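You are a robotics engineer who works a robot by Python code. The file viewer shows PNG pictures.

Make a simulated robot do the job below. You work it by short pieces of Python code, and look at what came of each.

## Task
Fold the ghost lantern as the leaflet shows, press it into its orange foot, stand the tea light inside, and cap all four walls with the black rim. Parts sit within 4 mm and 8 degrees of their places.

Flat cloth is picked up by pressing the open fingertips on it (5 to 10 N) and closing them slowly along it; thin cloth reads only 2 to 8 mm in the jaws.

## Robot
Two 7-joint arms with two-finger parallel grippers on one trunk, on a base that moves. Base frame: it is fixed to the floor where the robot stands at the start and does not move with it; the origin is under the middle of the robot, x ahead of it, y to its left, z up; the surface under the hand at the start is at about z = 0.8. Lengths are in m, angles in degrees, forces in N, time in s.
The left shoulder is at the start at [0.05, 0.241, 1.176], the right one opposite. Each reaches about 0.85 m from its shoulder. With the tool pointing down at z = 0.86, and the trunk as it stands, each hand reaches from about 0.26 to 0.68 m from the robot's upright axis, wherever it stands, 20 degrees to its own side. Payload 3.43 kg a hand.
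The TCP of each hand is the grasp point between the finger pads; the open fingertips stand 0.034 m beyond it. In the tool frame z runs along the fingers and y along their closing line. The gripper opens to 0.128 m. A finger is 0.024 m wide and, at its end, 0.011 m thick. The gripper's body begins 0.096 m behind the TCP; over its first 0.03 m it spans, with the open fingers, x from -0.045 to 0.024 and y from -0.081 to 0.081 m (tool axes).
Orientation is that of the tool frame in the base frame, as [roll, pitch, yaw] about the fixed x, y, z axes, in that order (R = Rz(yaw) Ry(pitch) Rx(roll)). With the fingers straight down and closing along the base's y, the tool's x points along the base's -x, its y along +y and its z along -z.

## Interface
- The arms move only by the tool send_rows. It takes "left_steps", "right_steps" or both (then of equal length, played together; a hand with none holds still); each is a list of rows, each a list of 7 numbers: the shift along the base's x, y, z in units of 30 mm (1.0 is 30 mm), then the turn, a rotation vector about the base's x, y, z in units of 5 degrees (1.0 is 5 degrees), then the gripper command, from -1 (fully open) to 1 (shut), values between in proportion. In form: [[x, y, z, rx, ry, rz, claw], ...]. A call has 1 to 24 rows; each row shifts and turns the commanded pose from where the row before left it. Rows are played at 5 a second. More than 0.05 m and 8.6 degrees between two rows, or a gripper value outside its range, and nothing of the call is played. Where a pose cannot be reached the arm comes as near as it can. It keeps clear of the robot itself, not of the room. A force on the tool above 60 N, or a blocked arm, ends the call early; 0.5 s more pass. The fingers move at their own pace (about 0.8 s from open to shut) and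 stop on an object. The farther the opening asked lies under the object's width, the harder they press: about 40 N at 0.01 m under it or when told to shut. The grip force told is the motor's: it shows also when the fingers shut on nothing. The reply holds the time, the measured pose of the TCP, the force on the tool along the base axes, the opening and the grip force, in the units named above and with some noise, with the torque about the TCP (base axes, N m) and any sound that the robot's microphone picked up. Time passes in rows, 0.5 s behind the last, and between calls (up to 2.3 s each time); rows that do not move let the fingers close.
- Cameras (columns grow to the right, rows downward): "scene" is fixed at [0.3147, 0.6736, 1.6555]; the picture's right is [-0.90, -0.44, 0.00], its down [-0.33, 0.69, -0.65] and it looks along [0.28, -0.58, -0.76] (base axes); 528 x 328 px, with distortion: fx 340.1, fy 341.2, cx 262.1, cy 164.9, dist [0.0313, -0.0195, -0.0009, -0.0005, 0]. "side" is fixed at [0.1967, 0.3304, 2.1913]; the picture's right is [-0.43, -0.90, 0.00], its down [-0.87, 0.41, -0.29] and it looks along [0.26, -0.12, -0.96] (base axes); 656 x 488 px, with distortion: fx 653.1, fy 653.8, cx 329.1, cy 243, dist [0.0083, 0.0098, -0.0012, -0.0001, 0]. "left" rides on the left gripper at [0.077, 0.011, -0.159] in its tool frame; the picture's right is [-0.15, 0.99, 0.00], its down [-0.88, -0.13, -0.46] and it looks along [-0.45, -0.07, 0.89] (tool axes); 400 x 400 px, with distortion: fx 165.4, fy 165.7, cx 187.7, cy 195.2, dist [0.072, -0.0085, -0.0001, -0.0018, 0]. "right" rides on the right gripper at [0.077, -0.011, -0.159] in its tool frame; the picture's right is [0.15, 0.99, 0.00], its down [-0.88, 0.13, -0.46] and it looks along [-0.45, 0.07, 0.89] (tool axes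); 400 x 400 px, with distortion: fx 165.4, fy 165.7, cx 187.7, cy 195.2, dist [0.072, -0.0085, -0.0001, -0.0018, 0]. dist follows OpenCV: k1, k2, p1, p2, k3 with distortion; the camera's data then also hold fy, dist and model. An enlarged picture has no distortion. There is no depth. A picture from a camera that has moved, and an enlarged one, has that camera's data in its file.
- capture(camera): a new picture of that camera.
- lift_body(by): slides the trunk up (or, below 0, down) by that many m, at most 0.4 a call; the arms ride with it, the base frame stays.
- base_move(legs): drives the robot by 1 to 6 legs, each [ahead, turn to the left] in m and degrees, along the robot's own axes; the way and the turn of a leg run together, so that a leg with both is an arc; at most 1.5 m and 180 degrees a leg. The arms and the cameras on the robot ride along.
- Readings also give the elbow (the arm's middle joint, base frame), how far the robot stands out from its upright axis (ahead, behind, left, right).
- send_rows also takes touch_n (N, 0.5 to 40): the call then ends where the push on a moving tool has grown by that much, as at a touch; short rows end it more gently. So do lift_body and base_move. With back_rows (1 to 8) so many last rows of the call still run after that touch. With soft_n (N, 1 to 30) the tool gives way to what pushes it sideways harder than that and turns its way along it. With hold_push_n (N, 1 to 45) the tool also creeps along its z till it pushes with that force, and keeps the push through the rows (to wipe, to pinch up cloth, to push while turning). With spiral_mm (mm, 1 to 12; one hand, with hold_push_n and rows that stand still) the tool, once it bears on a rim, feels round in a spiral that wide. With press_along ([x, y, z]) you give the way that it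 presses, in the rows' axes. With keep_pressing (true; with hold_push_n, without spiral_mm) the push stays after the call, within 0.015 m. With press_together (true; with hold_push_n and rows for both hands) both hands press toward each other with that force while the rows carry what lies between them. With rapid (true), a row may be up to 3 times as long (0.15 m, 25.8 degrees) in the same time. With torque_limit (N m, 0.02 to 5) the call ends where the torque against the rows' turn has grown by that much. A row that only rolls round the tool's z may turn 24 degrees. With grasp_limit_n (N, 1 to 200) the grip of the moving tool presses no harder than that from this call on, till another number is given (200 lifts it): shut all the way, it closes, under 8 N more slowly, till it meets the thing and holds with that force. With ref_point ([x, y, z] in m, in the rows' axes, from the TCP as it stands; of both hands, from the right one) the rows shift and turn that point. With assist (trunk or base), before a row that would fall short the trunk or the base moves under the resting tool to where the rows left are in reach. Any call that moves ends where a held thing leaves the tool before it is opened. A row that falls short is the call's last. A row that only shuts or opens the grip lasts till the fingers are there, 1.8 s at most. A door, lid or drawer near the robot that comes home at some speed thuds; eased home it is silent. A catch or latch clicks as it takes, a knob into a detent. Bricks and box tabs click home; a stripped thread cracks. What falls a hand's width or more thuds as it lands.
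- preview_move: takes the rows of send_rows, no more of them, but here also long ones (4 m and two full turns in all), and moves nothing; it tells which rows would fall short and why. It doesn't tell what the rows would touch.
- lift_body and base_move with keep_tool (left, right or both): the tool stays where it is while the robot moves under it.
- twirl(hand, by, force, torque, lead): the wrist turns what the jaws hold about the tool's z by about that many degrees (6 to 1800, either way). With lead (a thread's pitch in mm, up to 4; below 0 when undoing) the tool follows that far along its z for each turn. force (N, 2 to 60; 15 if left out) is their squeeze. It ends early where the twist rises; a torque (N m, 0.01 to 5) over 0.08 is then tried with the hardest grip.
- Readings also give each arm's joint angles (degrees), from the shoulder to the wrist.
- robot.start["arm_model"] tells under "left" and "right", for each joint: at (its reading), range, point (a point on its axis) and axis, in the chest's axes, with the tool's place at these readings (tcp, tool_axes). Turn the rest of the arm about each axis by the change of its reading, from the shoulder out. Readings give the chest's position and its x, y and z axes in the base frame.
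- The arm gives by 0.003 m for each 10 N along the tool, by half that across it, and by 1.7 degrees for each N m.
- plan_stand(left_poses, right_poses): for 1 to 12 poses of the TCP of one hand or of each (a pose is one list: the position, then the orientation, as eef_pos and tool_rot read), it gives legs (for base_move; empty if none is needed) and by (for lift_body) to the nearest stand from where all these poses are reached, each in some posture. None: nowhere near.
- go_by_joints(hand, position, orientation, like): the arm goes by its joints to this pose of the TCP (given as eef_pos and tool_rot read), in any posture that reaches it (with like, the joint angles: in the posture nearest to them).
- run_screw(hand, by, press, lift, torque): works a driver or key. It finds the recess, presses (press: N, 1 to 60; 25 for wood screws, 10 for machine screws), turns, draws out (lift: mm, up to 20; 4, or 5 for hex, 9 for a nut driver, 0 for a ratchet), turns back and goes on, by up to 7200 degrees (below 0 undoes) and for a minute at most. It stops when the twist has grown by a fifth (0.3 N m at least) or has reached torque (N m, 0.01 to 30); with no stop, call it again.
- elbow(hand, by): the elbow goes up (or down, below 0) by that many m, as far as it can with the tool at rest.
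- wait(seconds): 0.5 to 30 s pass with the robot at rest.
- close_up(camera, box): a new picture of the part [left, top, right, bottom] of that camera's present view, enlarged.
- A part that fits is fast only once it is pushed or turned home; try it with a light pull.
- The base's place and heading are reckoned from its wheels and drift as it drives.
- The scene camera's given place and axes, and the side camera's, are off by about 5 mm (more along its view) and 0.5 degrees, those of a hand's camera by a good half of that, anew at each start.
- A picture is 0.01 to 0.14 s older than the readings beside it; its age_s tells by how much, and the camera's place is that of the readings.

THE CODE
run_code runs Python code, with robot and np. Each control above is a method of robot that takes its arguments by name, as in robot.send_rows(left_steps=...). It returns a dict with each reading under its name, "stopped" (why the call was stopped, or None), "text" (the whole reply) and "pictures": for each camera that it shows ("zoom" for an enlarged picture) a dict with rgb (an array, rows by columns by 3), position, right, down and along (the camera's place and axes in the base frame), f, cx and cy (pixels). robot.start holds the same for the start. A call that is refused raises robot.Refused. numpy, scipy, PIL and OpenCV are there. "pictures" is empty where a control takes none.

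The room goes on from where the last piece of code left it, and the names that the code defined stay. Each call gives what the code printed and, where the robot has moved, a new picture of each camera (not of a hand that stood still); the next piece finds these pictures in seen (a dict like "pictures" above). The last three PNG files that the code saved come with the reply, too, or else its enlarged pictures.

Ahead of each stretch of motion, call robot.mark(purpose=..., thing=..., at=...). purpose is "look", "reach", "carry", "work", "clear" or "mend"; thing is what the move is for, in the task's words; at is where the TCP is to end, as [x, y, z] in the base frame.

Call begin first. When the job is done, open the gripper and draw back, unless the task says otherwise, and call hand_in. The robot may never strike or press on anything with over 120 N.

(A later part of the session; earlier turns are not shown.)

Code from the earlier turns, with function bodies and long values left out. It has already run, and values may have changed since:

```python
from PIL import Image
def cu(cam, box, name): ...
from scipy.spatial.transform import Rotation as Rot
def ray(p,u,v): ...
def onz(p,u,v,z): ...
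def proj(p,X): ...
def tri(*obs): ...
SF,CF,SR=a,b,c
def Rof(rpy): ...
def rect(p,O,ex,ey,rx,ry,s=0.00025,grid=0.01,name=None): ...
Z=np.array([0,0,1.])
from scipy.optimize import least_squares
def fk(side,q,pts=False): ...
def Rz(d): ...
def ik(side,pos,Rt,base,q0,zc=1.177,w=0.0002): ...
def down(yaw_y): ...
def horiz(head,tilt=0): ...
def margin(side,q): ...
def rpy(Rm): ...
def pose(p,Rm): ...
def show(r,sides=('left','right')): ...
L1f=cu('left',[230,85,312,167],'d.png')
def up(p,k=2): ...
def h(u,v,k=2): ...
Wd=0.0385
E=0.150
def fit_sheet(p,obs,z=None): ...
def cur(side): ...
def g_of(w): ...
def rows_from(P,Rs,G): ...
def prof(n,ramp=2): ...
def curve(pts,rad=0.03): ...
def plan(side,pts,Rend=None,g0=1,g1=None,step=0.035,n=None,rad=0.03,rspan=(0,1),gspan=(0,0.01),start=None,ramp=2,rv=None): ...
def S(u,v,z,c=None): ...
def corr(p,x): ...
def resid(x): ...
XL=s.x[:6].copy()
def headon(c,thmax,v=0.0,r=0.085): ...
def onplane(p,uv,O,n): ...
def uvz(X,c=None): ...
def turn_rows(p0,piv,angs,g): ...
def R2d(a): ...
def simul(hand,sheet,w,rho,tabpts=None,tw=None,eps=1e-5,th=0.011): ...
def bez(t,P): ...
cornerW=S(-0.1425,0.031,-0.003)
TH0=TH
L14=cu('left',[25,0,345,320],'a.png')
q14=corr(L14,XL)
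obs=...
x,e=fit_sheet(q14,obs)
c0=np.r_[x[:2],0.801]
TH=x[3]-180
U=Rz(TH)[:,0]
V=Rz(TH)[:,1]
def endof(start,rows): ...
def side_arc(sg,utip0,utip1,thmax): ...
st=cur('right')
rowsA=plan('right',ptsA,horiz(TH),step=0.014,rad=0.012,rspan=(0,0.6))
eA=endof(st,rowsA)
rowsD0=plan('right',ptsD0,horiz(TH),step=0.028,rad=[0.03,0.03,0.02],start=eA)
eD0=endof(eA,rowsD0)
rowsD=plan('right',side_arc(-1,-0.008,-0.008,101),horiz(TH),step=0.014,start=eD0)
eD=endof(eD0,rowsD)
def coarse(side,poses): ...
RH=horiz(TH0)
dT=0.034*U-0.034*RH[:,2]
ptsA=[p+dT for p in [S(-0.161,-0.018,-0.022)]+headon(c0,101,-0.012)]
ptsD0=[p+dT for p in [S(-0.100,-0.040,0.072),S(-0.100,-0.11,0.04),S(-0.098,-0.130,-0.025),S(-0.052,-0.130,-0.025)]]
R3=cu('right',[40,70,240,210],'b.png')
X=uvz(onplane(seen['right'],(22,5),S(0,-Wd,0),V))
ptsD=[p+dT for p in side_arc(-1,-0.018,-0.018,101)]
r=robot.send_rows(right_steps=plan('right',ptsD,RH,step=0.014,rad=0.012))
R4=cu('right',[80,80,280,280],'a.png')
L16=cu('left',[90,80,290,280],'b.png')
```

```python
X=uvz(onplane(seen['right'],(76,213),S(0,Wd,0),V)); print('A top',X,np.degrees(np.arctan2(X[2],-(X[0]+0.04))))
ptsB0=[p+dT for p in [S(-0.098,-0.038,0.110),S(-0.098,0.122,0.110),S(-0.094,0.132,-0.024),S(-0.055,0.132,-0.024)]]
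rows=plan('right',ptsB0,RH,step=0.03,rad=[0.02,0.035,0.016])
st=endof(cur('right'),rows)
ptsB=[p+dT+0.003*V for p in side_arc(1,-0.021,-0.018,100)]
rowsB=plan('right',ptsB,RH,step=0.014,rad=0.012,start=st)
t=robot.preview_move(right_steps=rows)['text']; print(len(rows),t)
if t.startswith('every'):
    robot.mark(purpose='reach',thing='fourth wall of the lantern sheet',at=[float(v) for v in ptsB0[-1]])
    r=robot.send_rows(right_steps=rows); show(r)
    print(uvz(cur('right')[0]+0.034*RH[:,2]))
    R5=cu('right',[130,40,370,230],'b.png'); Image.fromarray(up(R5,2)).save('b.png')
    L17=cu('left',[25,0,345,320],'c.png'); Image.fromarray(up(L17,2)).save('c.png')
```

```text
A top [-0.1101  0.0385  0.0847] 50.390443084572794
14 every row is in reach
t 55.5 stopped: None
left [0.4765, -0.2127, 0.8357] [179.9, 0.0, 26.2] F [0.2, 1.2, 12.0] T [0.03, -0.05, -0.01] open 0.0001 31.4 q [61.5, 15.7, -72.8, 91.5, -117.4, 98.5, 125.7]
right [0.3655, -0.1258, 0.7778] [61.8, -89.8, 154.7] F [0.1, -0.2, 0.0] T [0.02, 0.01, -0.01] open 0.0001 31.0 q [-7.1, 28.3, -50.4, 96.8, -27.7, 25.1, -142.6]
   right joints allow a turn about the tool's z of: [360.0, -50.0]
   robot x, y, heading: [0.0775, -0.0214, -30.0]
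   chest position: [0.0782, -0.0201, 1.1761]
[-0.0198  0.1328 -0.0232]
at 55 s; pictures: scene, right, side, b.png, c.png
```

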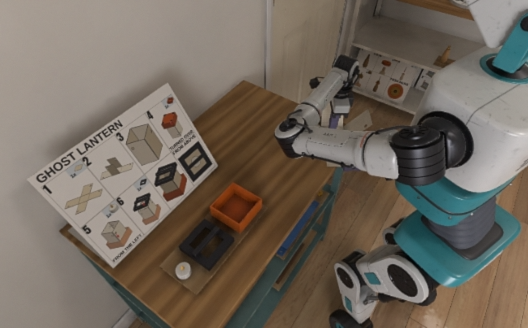

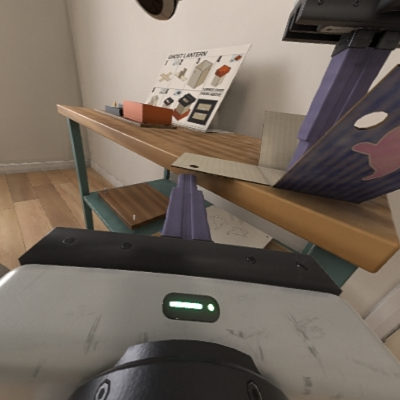

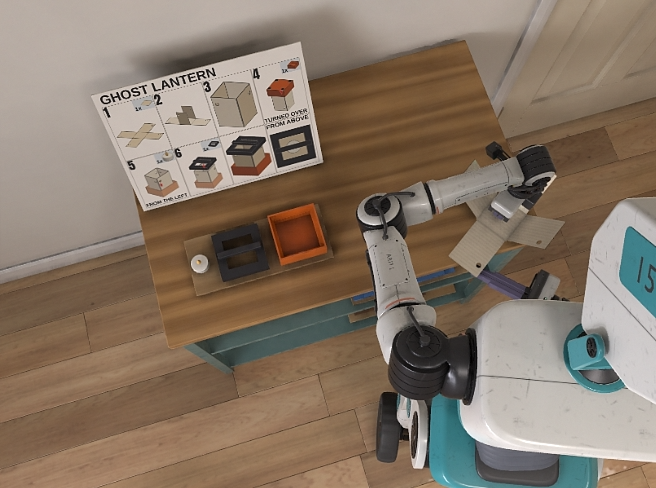

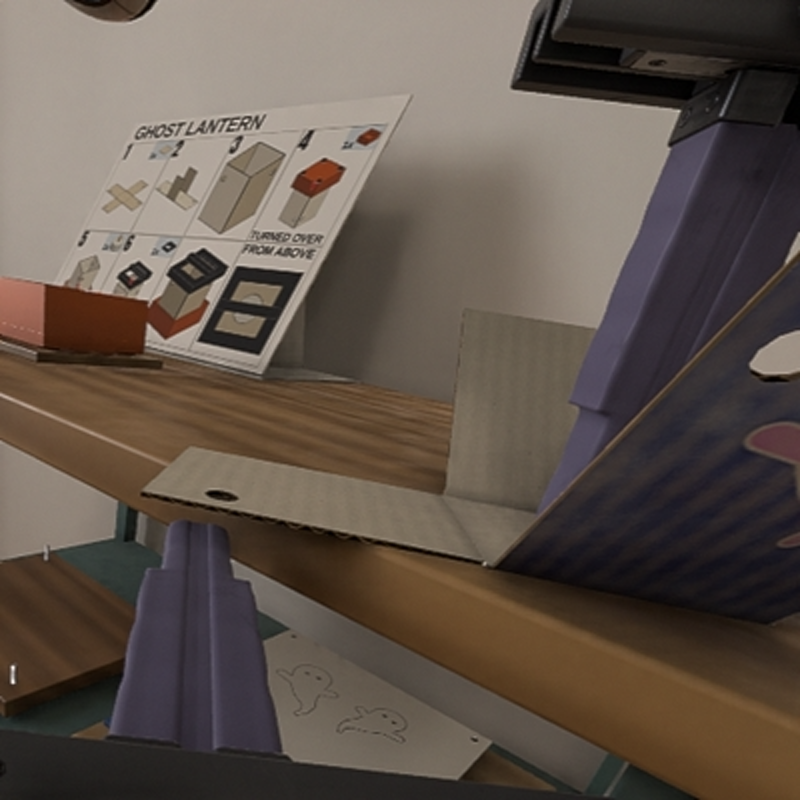

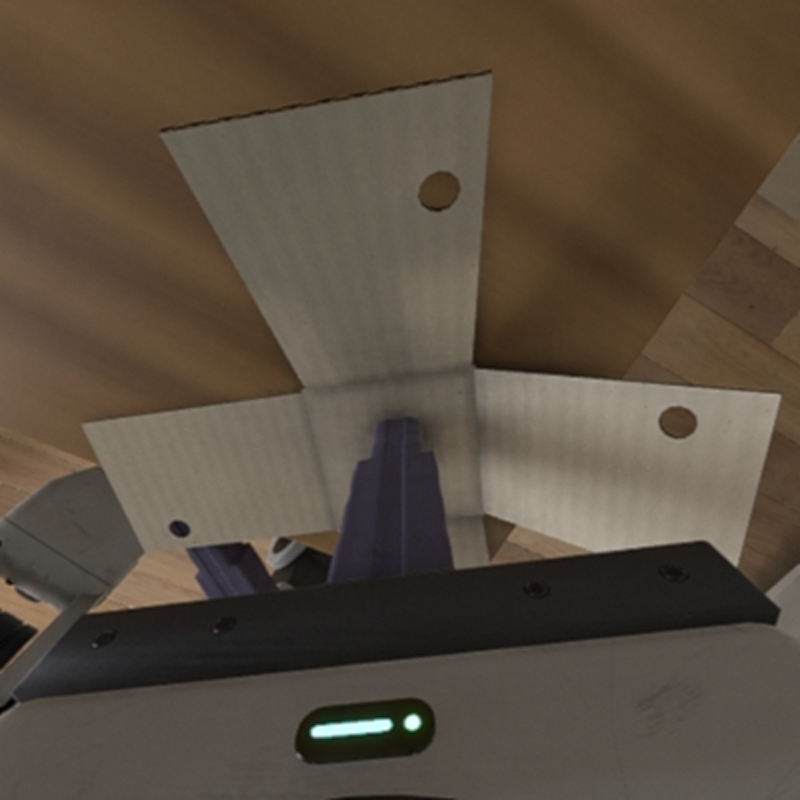

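```python
X=uvz(onplane(corr(L17,XL),h(780,395),S(Wd,0,0),U)); print('D top',X,np.degrees(np.arctan2(X[2],-(X[1]+0.04))))
ptsB=[p+dT+0.002*V for p in side_arc(1,-0.021,-0.018,101)]
ptsB[0]=ptsB[0]-0.002*V
for k,dz in [(-1,0.005),(-2,0.006),(-3,0.005),(-4,0.002)]: ptsB[k]=ptsB[k]+dz*Z
robot.mark(purpose='work',thing='fourth wall of the lantern sheet',at=[float(v) for v in ptsB[-1]])
r=robot.send_rows(right_steps=plan('right',ptsB,RH,step=0.014,rad=0.012)); show(r)
R6=cu('right',[100,80,320,280],'a.png'); Image.fromarray(up(R6)).save('a.png')
L18=cu('left',[60,80,260,280],'b.png'); Image.fromarray(up(L18)).save('b.png')
```

```text
D top [ 0.0385 -0.115   0.0788] 46.437913491715506
t 58.9 stopped: None
left [0.4766, -0.2129, 0.8357] [179.8, 0.0, 26.2] F [0.5, 1.2, 11.6] T [0.03, 0.02, -0.01] open 0.0001 31.0 q [61.4, 15.7, -72.8, 91.5, -117.4, 98.5, 125.7]
right [0.4082, -0.2102, 0.9059] [-63.9, -89.6, -79.5] F [-0.7, -0.6, -0.4] T [-0.01, 0.0, 0.03] open 0.0001 30.8 q [11.9, 46.0, -54.3, 115.2, -23.4, 13.3, -121.3]
   right joints allow a turn about the tool's z of: [360.0, -90.0]
   robot x, y, heading: [0.0775, -0.0213, -30.0]
   chest position: [0.0782, -0.0202, 1.1761]
at 59 s; pictures: scene, right, side, a.png, b.png
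```

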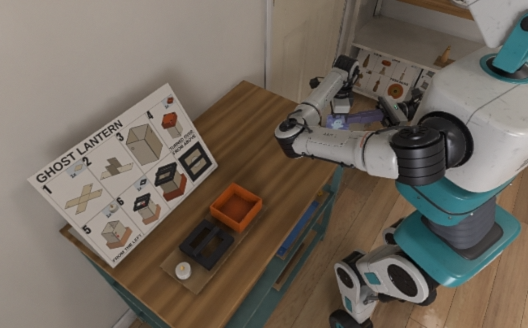

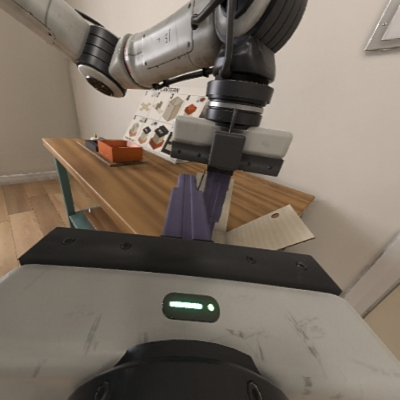

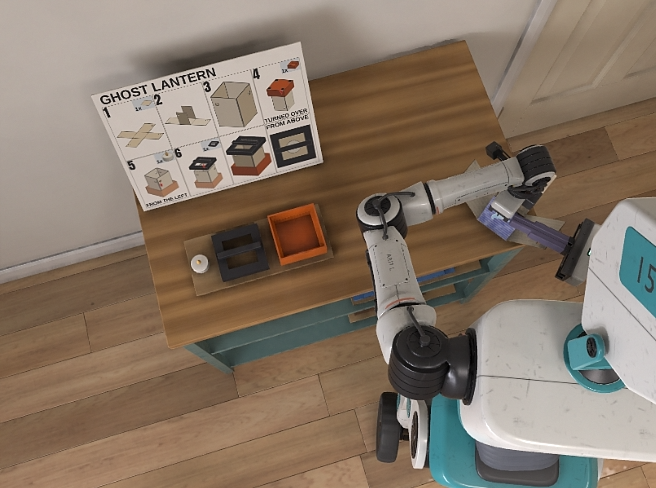

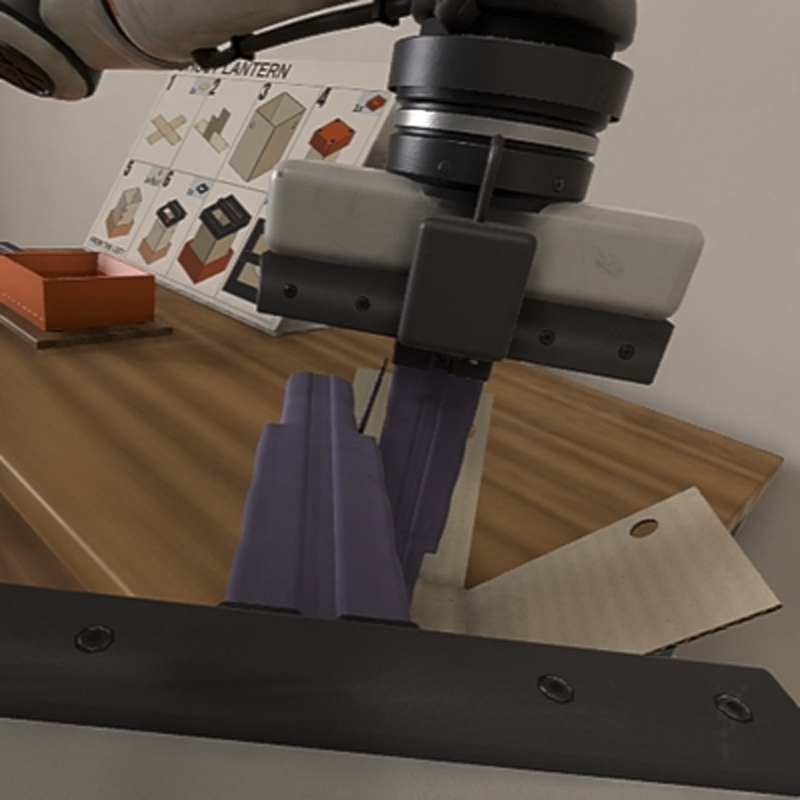

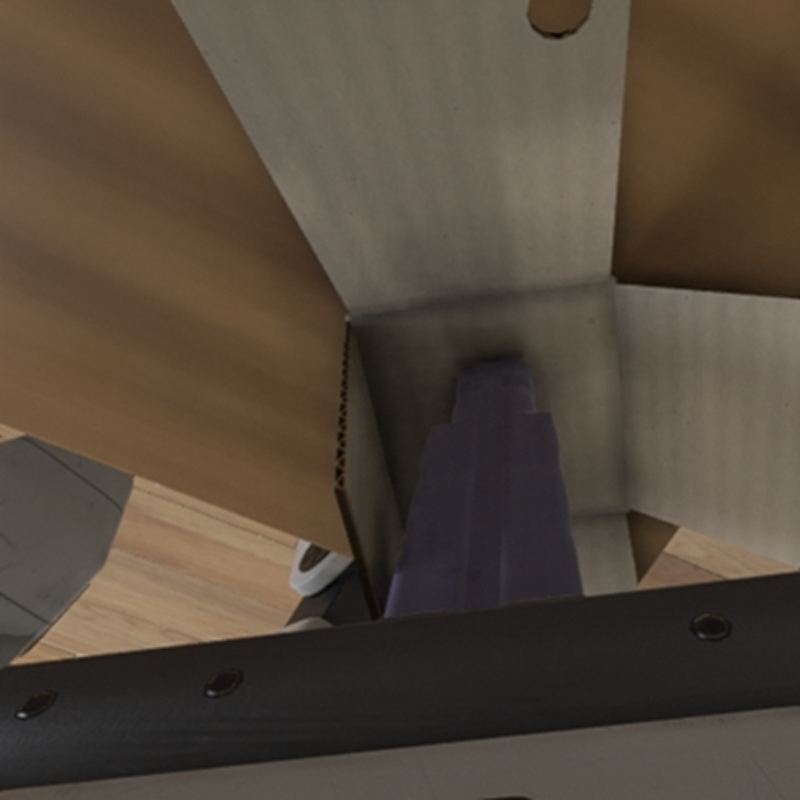

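```python
pk=S(-0.19,-0.07,0.11)
robot.mark(purpose='clear',thing='fourth wall of the lantern sheet',at=[float(v) for v in pk])
rows=plan('right',[S(-0.125,0.03,0.112),pk],RH,step=0.028,rad=0.04)
print(robot.preview_move(right_steps=rows)['text'])
r=robot.send_rows(right_steps=rows); show(r,['right'])
go=g_of(0.102); pg=S(-0.072,0,0.046)
rows=plan('left',[S(0.0,0,0.094),S(-0.072,0,0.094),pg],down(TH-90),g0=1,g1=go,gspan=(0.15,0.2),step=0.018,rad=[0.035,0.025])
t=robot.preview_move(left_steps=rows)['text']; print(len(rows),t,[round(x[6],2) for x in rows])
if t.startswith('every'):
    robot.mark(purpose='reach',thing='folded lantern',at=[float(v) for v in pg])
    r=robot.send_rows(left_steps=rows); show(r,['left']); print(uvz(cur('left')[0]))
    L19=cu('left',[0,0,400,400],'c.png'); Image.fromarray(up(L19,3)).save('c.png')
    a=cu('right',[60,60,260,260],'a.png'); Image.fromarray(up(a)).save('a.png')
```

```text
every row is in reach
t 61.2 stopped: None
right [0.328, -0.3647, 0.9113] [125.3, -89.8, 91.1] F [0.1, -0.6, -0.3] T [0.0, 0.04, -0.01] open 0.0001 31.0 q [-4.7, 66.0, -31.9, 108.7, -7.3, 40.1, -127.4]
   right joints allow a turn about the tool's z of: [330.0, -90.0]
   robot x, y, heading: [0.0775, -0.0213, -30.0]
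   chest position: [0.0782, -0.0202, 1.1762]
11 every row is in reach [1.0, 1.0, -0.59, -0.59, -0.59, -0.59, -0.59, -0.59, -0.59, -0.59, -0.59]
t 63.7 stopped: None
left [0.4035, -0.2467, 0.841] [-179.8, 0.2, 25.9] F [0.3, 0.2, 0.1] T [0.01, -0.01, -0.02] open 0.1018 0.0 q [66.4, 7.3, -81.5, 92.3, -113.1, 95.9, 138.0]
   left joints allow a turn about the tool's z of: [310.0, -40.0]
   robot x, y, heading: [0.0775, -0.0214, -30.0]
   chest position: [0.0788, -0.0213, 1.1765]
[-0.0716  0.001   0.04  ]
at 64 s; pictures: scene, right, left, side, c.png, a.png
```

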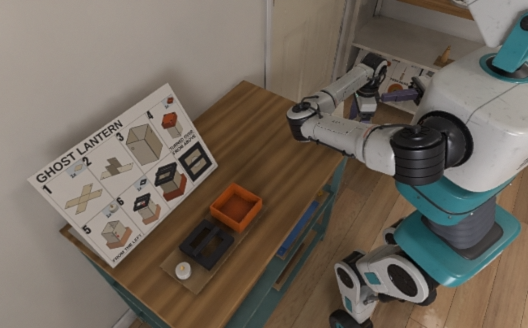

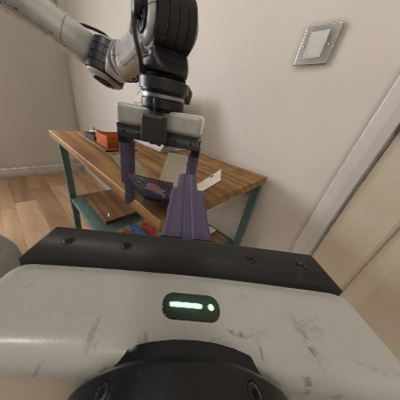

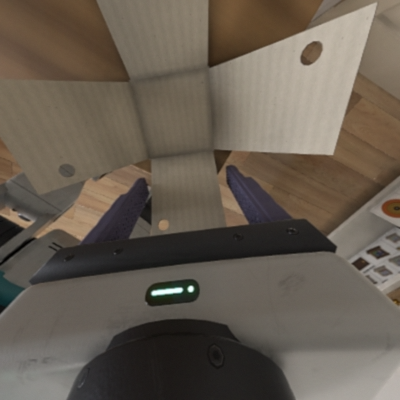

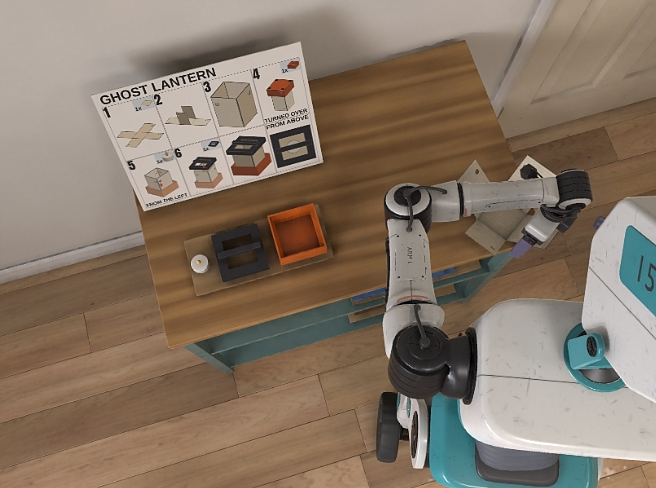

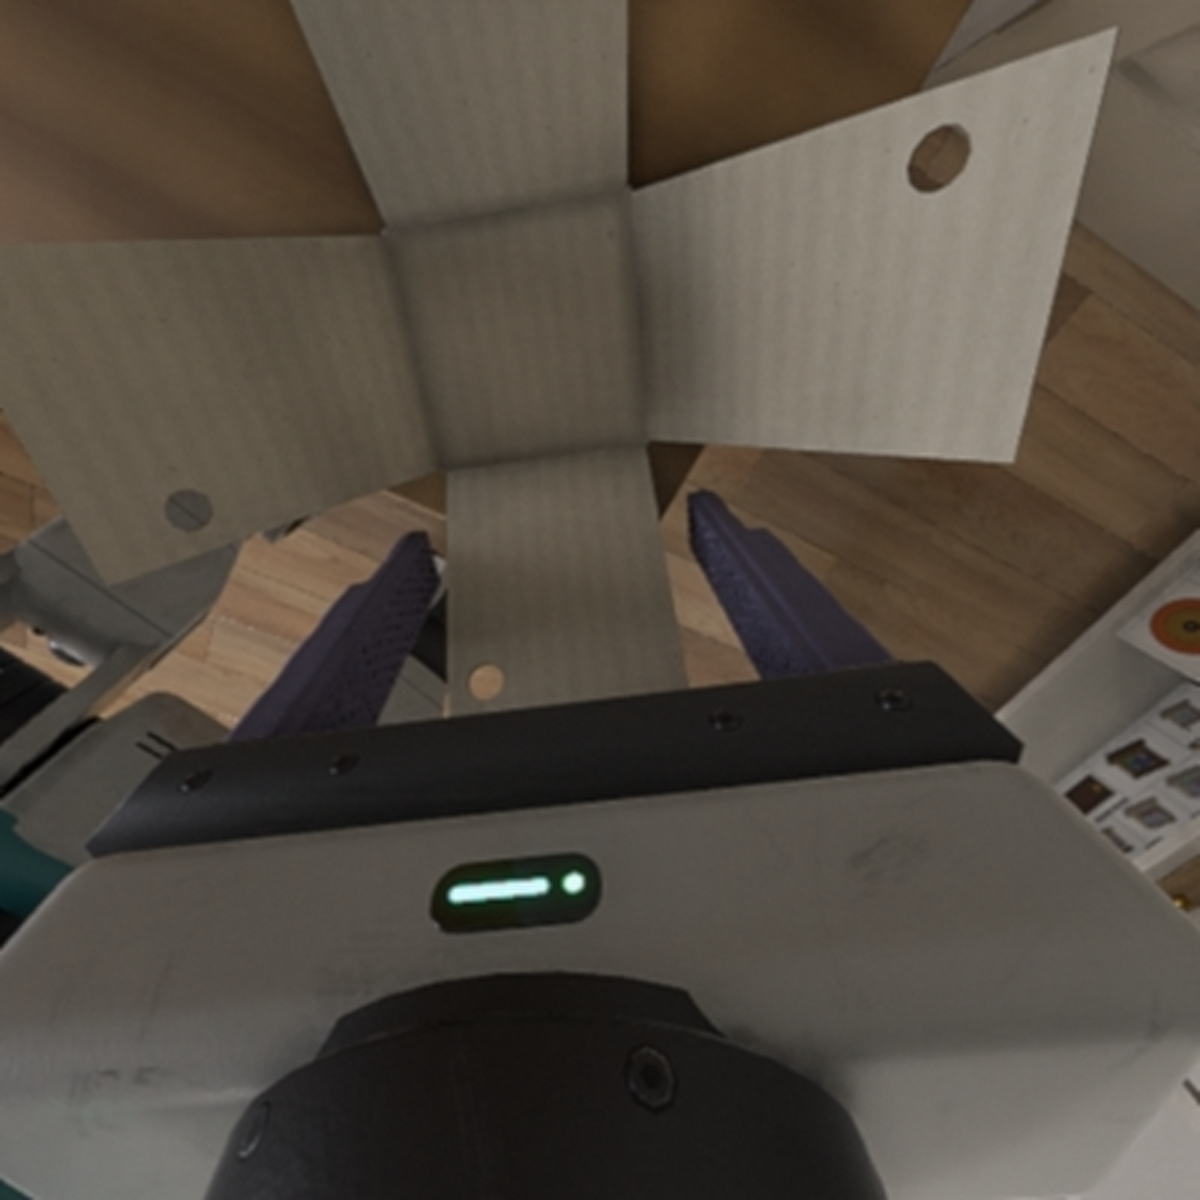

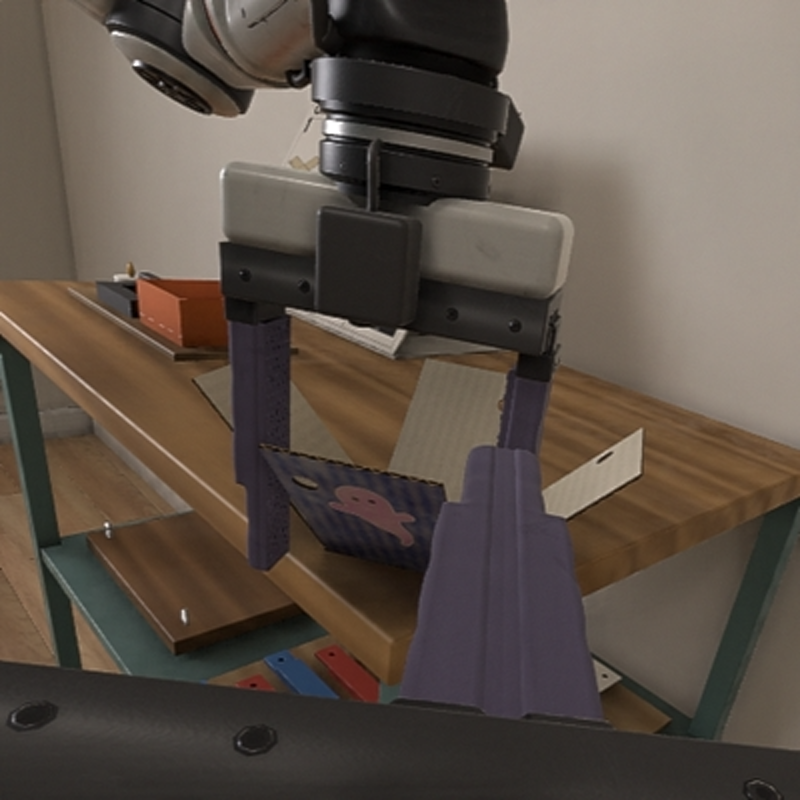

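```python
r=robot.send_rows(left_steps=[[0,0,0,0,0,0,1]],grasp_limit_n=14); show(r,['left'])
L20=cu('left',[110,45,240,175],'c.png'); Image.fromarray(up(L20,2)).save('c.png')
qf=corr(L1f,XL)
def fit_sq(p,pts,size=None,z=None,x0=(0.62,0.21,0.845,-8.5,0.105)):
    def f(x):
        s=x[4] if size is None else size; zz=x[2] if z is None else z
        P=np.array([np.array([x[0],x[1],zz])+Rz(x[3])@np.array([a[0],a[1],0])*s/2 for a,b in pts])
        return (proj(p,P)-np.array([b for a,b in pts])).ravel()
    s=least_squares(f,x0); return s.x,np.abs(s.fun).max()
topL=[((-1,-1),h(138,357)),((-1,1),h(578,102)),((1,1),h(689,524)),((1,-1),h(283,733))]
topS=[((1,1),(127,126)),((1,-1),(409,49)),((-1,-1),(490,316)),((-1,1),(204,399))]
print('side',fit_sq(SF,topS,z=0.843))
print('left',fit_sq(qf,topL,size=0.104))
print('left',fit_sq(qf,topL,z=0.845))
print('bottom',fit_sq(qf,[((-1,-1),h(89,346)),((-1,1),h(483,114)),((1,-1),h(225,692))],size=0.104))
print('inner',fit_sq(qf,[((-1,-1),h(159,363)),((-1,1),h(566,128)),((1,1),h(670,517)),((1,-1),h(287,704))],z=0.845))
```

```text
t 66.5 stopped: None
left [0.4035, -0.2466, 0.841] [-179.8, 0.2, 25.9] F [0.2, -0.6, 0.0] T [0.02, 0.04, -0.01] open 0.0763 11.9 q [66.4, 7.4, -81.5, 92.3, -113.1, 95.9, 138.0]
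   left joints allow a turn about the tool's z of: [310.0, -40.0]
   robot x, y, heading: [0.0775, -0.0214, -30.0]
   chest position: [0.0788, -0.0213, 1.1765]
side (array([ 0.6172,  0.2096, 26.5413, -8.8331,  0.1045]), np.float64(1.0609158870301485))
left (array([ 0.6161,  0.2205,  0.8527, -8.3771,  0.105 ]), np.float64(0.5588933464016463))
left (array([  0.6191,   0.2228, -41.9938,  -8.3771,   0.1059]), np.float64(0.558892118233075))
bottom (array([ 0.6163,  0.2203,  0.8093, -8.4368,  0.105 ]), np.float64(0.9205668279547865))
inner (array([  0.6183,   0.2229, -24.8567,  -8.6639,   0.0976]), np.float64(2.3000244794923788))
at 67 s; pictures: scene, left, side, c.png
```

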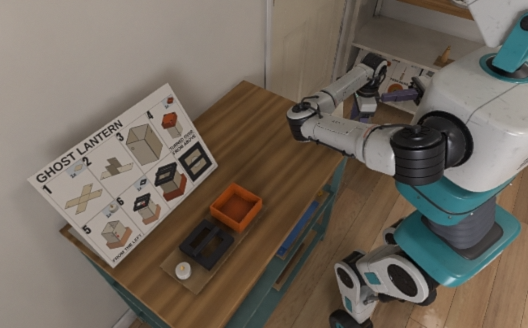

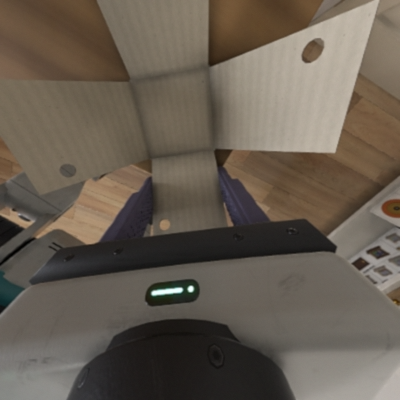

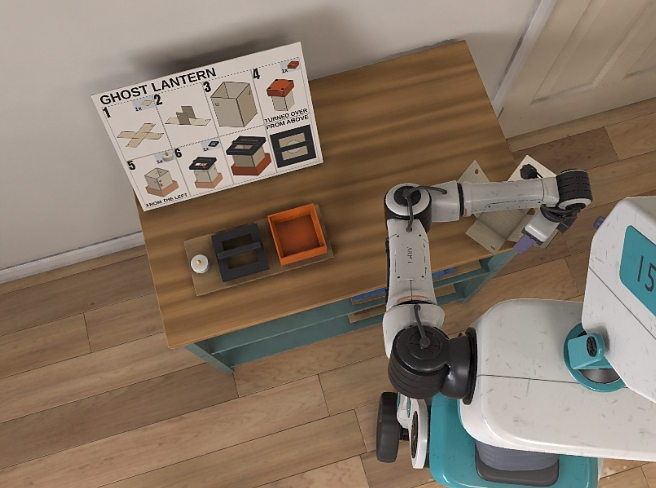

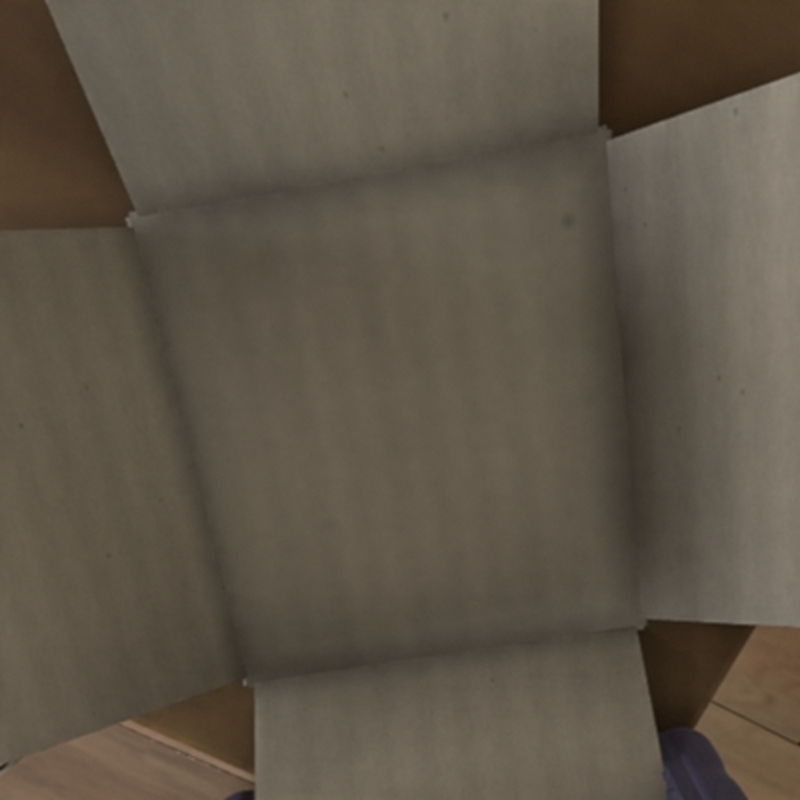

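```python
q20=corr(L20,XL)
x,e=fit_sq(q20,[((1,1),h(124,215)),((1,-1),h(609,126)),((-1,-1),h(647,629)),((-1,1),h(243,688))],size=0.081,x0=(0.47,-0.216,0.8,26,0.08)); print(x,e)
x,e=fit_sq(q20,[((1,1),h(124,215)),((1,-1),h(609,126)),((-1,-1),h(647,629)),((-1,1),h(243,688))],z=0.8012,x0=(0.47,-0.216,0.8,26,0.08)); print(x,e)
pS,RS=cur('left'); rel=RS.T@(np.r_[x[:2],0.8012]-pS); print(rel)
FH=-8.4; Ex=Rz(FH)[:,0]; Ey=Rz(FH)[:,1]; cf=np.array([0.617,0.221,0.851])
RF=down(FH-90); pT=cf+0.020*Z-RF@rel
rows=plan('left',[pS+0.085*Z+np.array([0.005,0.015,0]),pT+0.035*Z,pT],RF,g0=1,step=0.033,rad=[0.07,0.034],rspan=(0.1,0.9))
t=robot.preview_move(left_steps=rows)['text']; print(len(rows),t)
if t.startswith('every'):
    robot.mark(purpose='carry',thing='folded lantern, to its orange foot',at=[float(v) for v in pT-0.026*Z])
    r=robot.send_rows(left_steps=rows); show(r,['left'])
    L21=cu('left',[95,30,255,190],'c.png'); Image.fromarray(up(L21,3)).save('c.png')
    cu('scene',[170,140,300,260],'a.png')
```

```text
[ 0.4692 -0.2167  0.8011 26.0638  0.08  ] 0.8075386040218291
[  0.4692  -0.2167 182.9229  26.0638   0.081 ] 0.8075260055851174
[0.0723 0.0019 0.0395]
20 every row is in reach
t 71.2 stopped: None
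left [0.5453, 0.2333, 0.912] [-179.8, -0.3, -8.5] F [0.0, 0.2, 1.7] T [0.1, -0.11, 0.04] open 0.0763 13.0 q [68.0, 105.2, -77.9, 126.6, -91.3, 79.0, 43.8]
   left joints allow a turn about the tool's z of: [210.0, -120.0]
   robot x, y, heading: [0.0775, -0.0213, -30.0]
   chest position: [0.0787, -0.0213, 1.176]
at 71 s; pictures: scene, left, side, c.png, a.png
```

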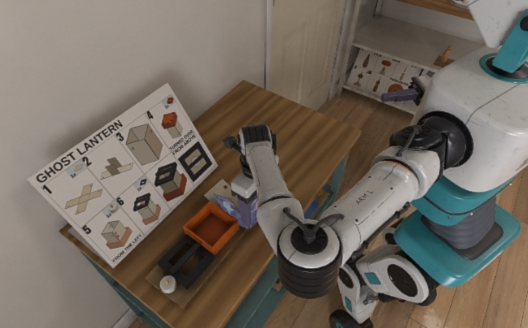

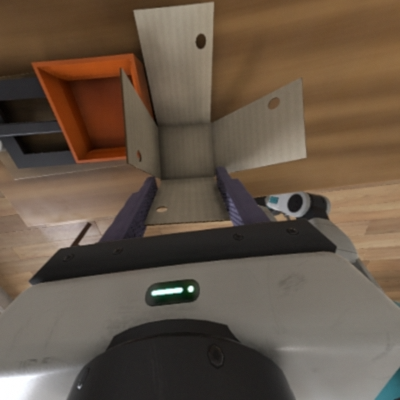

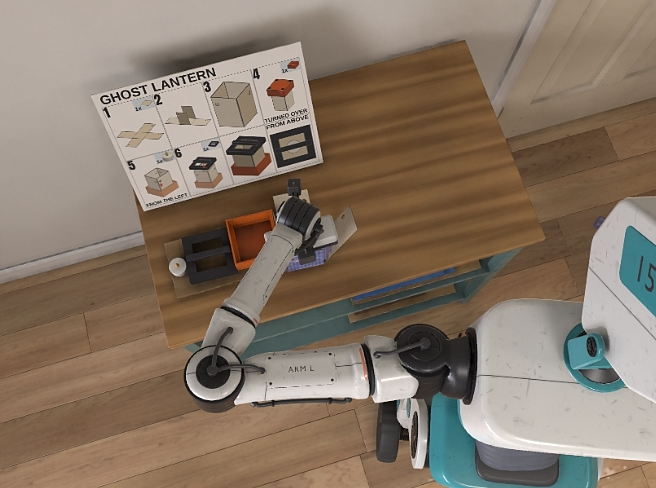

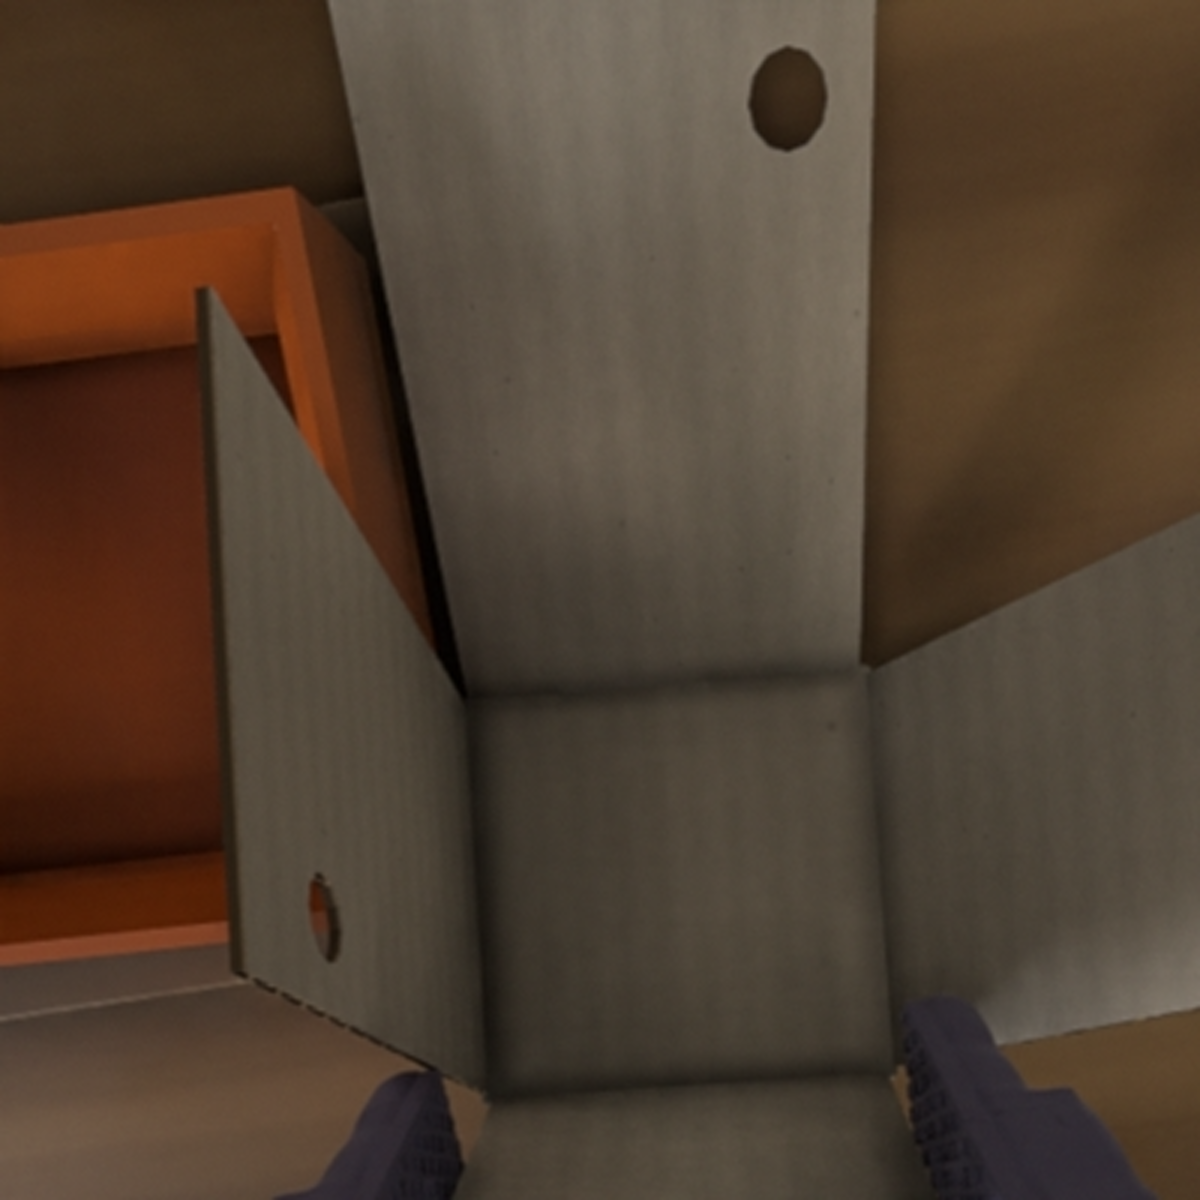

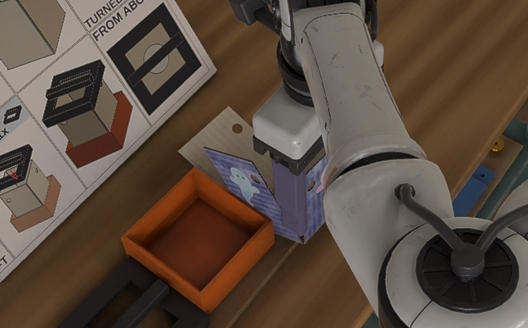

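```python
S4=cu('side',[150,170,370,320],'a.png'); Image.fromarray(up(S4)).save('a.png')
C4=cu('scene',[130,160,280,320],'b.png'); Image.fromarray(up(C4)).save('b.png')
R7=cu('right',[70,105,150,185],'c.png'); Image.fromarray(up(R7)).save('c.png')
print(r['text'])
```

```text
time_s: 71.2
left_eef_pos: [0.5453, 0.2333, 0.912]
left_tool_rot: [-179.8, -0.3, -8.5]
left_contact_force: [0.0, 0.2, 1.7]
left_wrist_torque: [0.1, -0.11, 0.04]
left_opening: 0.0763
left_finger_force: 13.0
left_joint angles: [68.0, 105.2, -77.9, 126.6, -91.3, 79.0, 43.8]
left_elbow: [0.3485, 0.4534, 1.2046]
right_eef_pos: [0.3292, -0.3624, 0.9092]
right_tool_rot: [137.9, -89.8, 78.5]
right_contact_force: [-0.9, 0.2, 0.1]
right_wrist_torque: [-0.02, 0.0, -0.01]
right_opening: 0.0001
right_finger_force: 31.2
right_joint angles: [-4.6, 65.9, -32.0, 108.6, -7.4, 40.1, -127.4]
right_elbow: [-0.1351, -0.4996, 1.0378]
left joints allow a turn about the tool's z of: [210.0, -120.0]
trunk travel left (down, up): [-0.347, 0.054]
robot x, y, heading: [0.0775, -0.0213, -30.0]
stands out: [0.41, 0.28, 0.605, 0.591]
chest position: [0.0787, -0.0213, 1.176]
chest axes: [[0.8653, -0.5013, 0.0001], [0.5013, 0.8653, 0.0001], [-0.0001, 0.0, 1.0]]
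at 71 s; pictures: a.png, b.png, c.png
```

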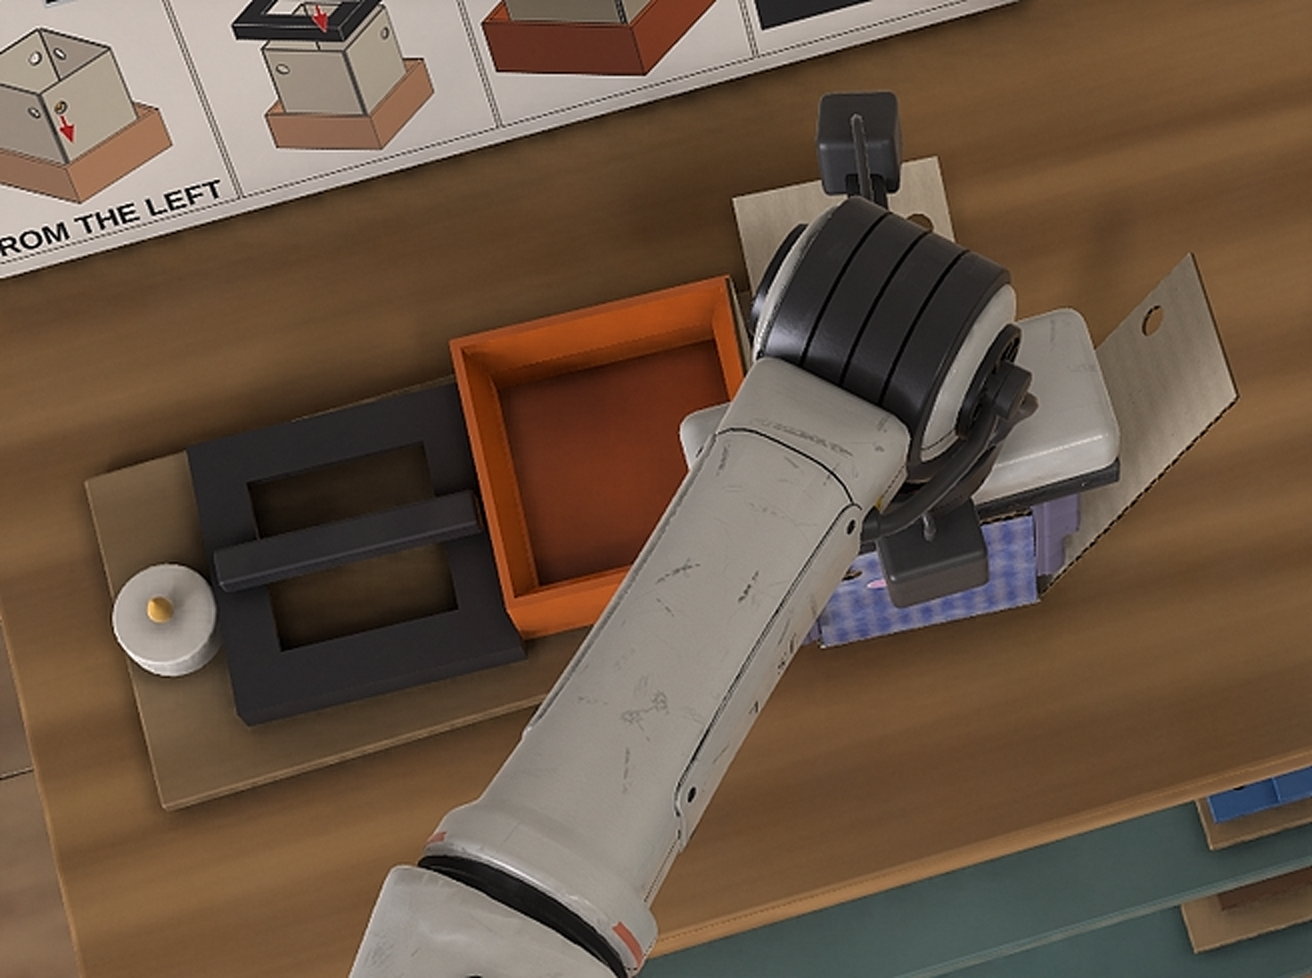

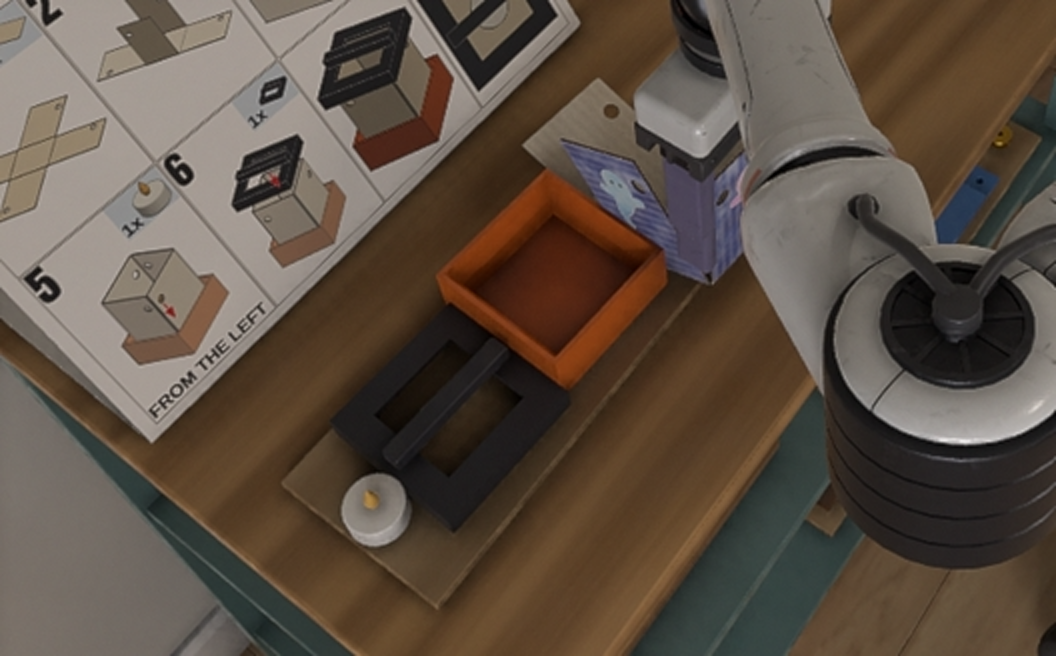

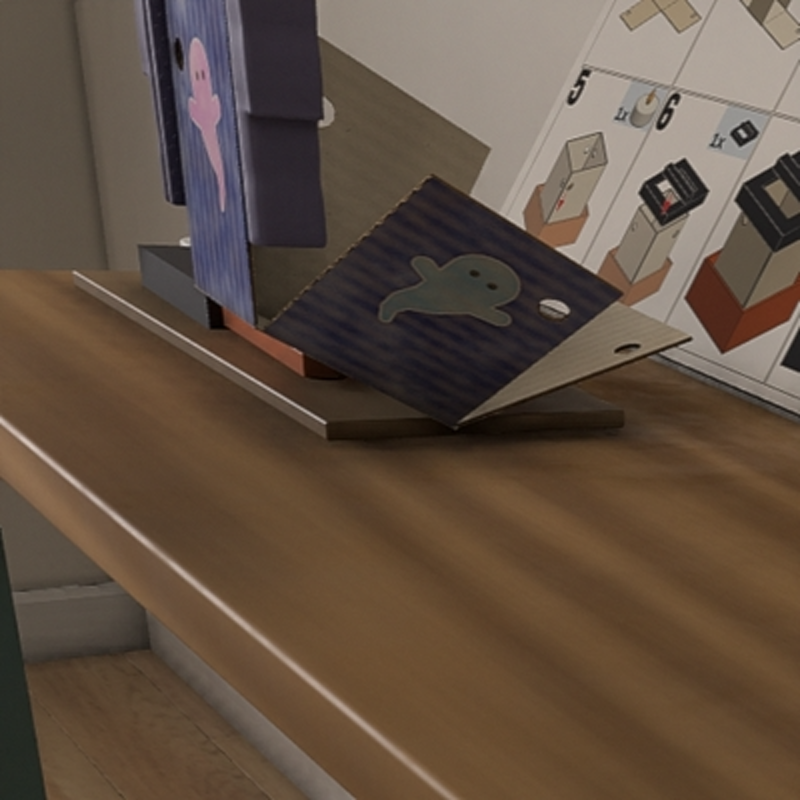

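```python
L22=cu('left',[0,0,320,320],'a.png'); Image.fromarray(up(L22,3)).save('a.png')
L23=cu('left',[115,110,255,250],'b.png'); Image.fromarray(up(L23,2)).save('b.png')
C5=cu('scene',[200,165,270,235],'c.png'); Image.fromarray(up(C5)).save('c.png')
```

```text
at 71 s; pictures: a.png, b.png, c.png
```

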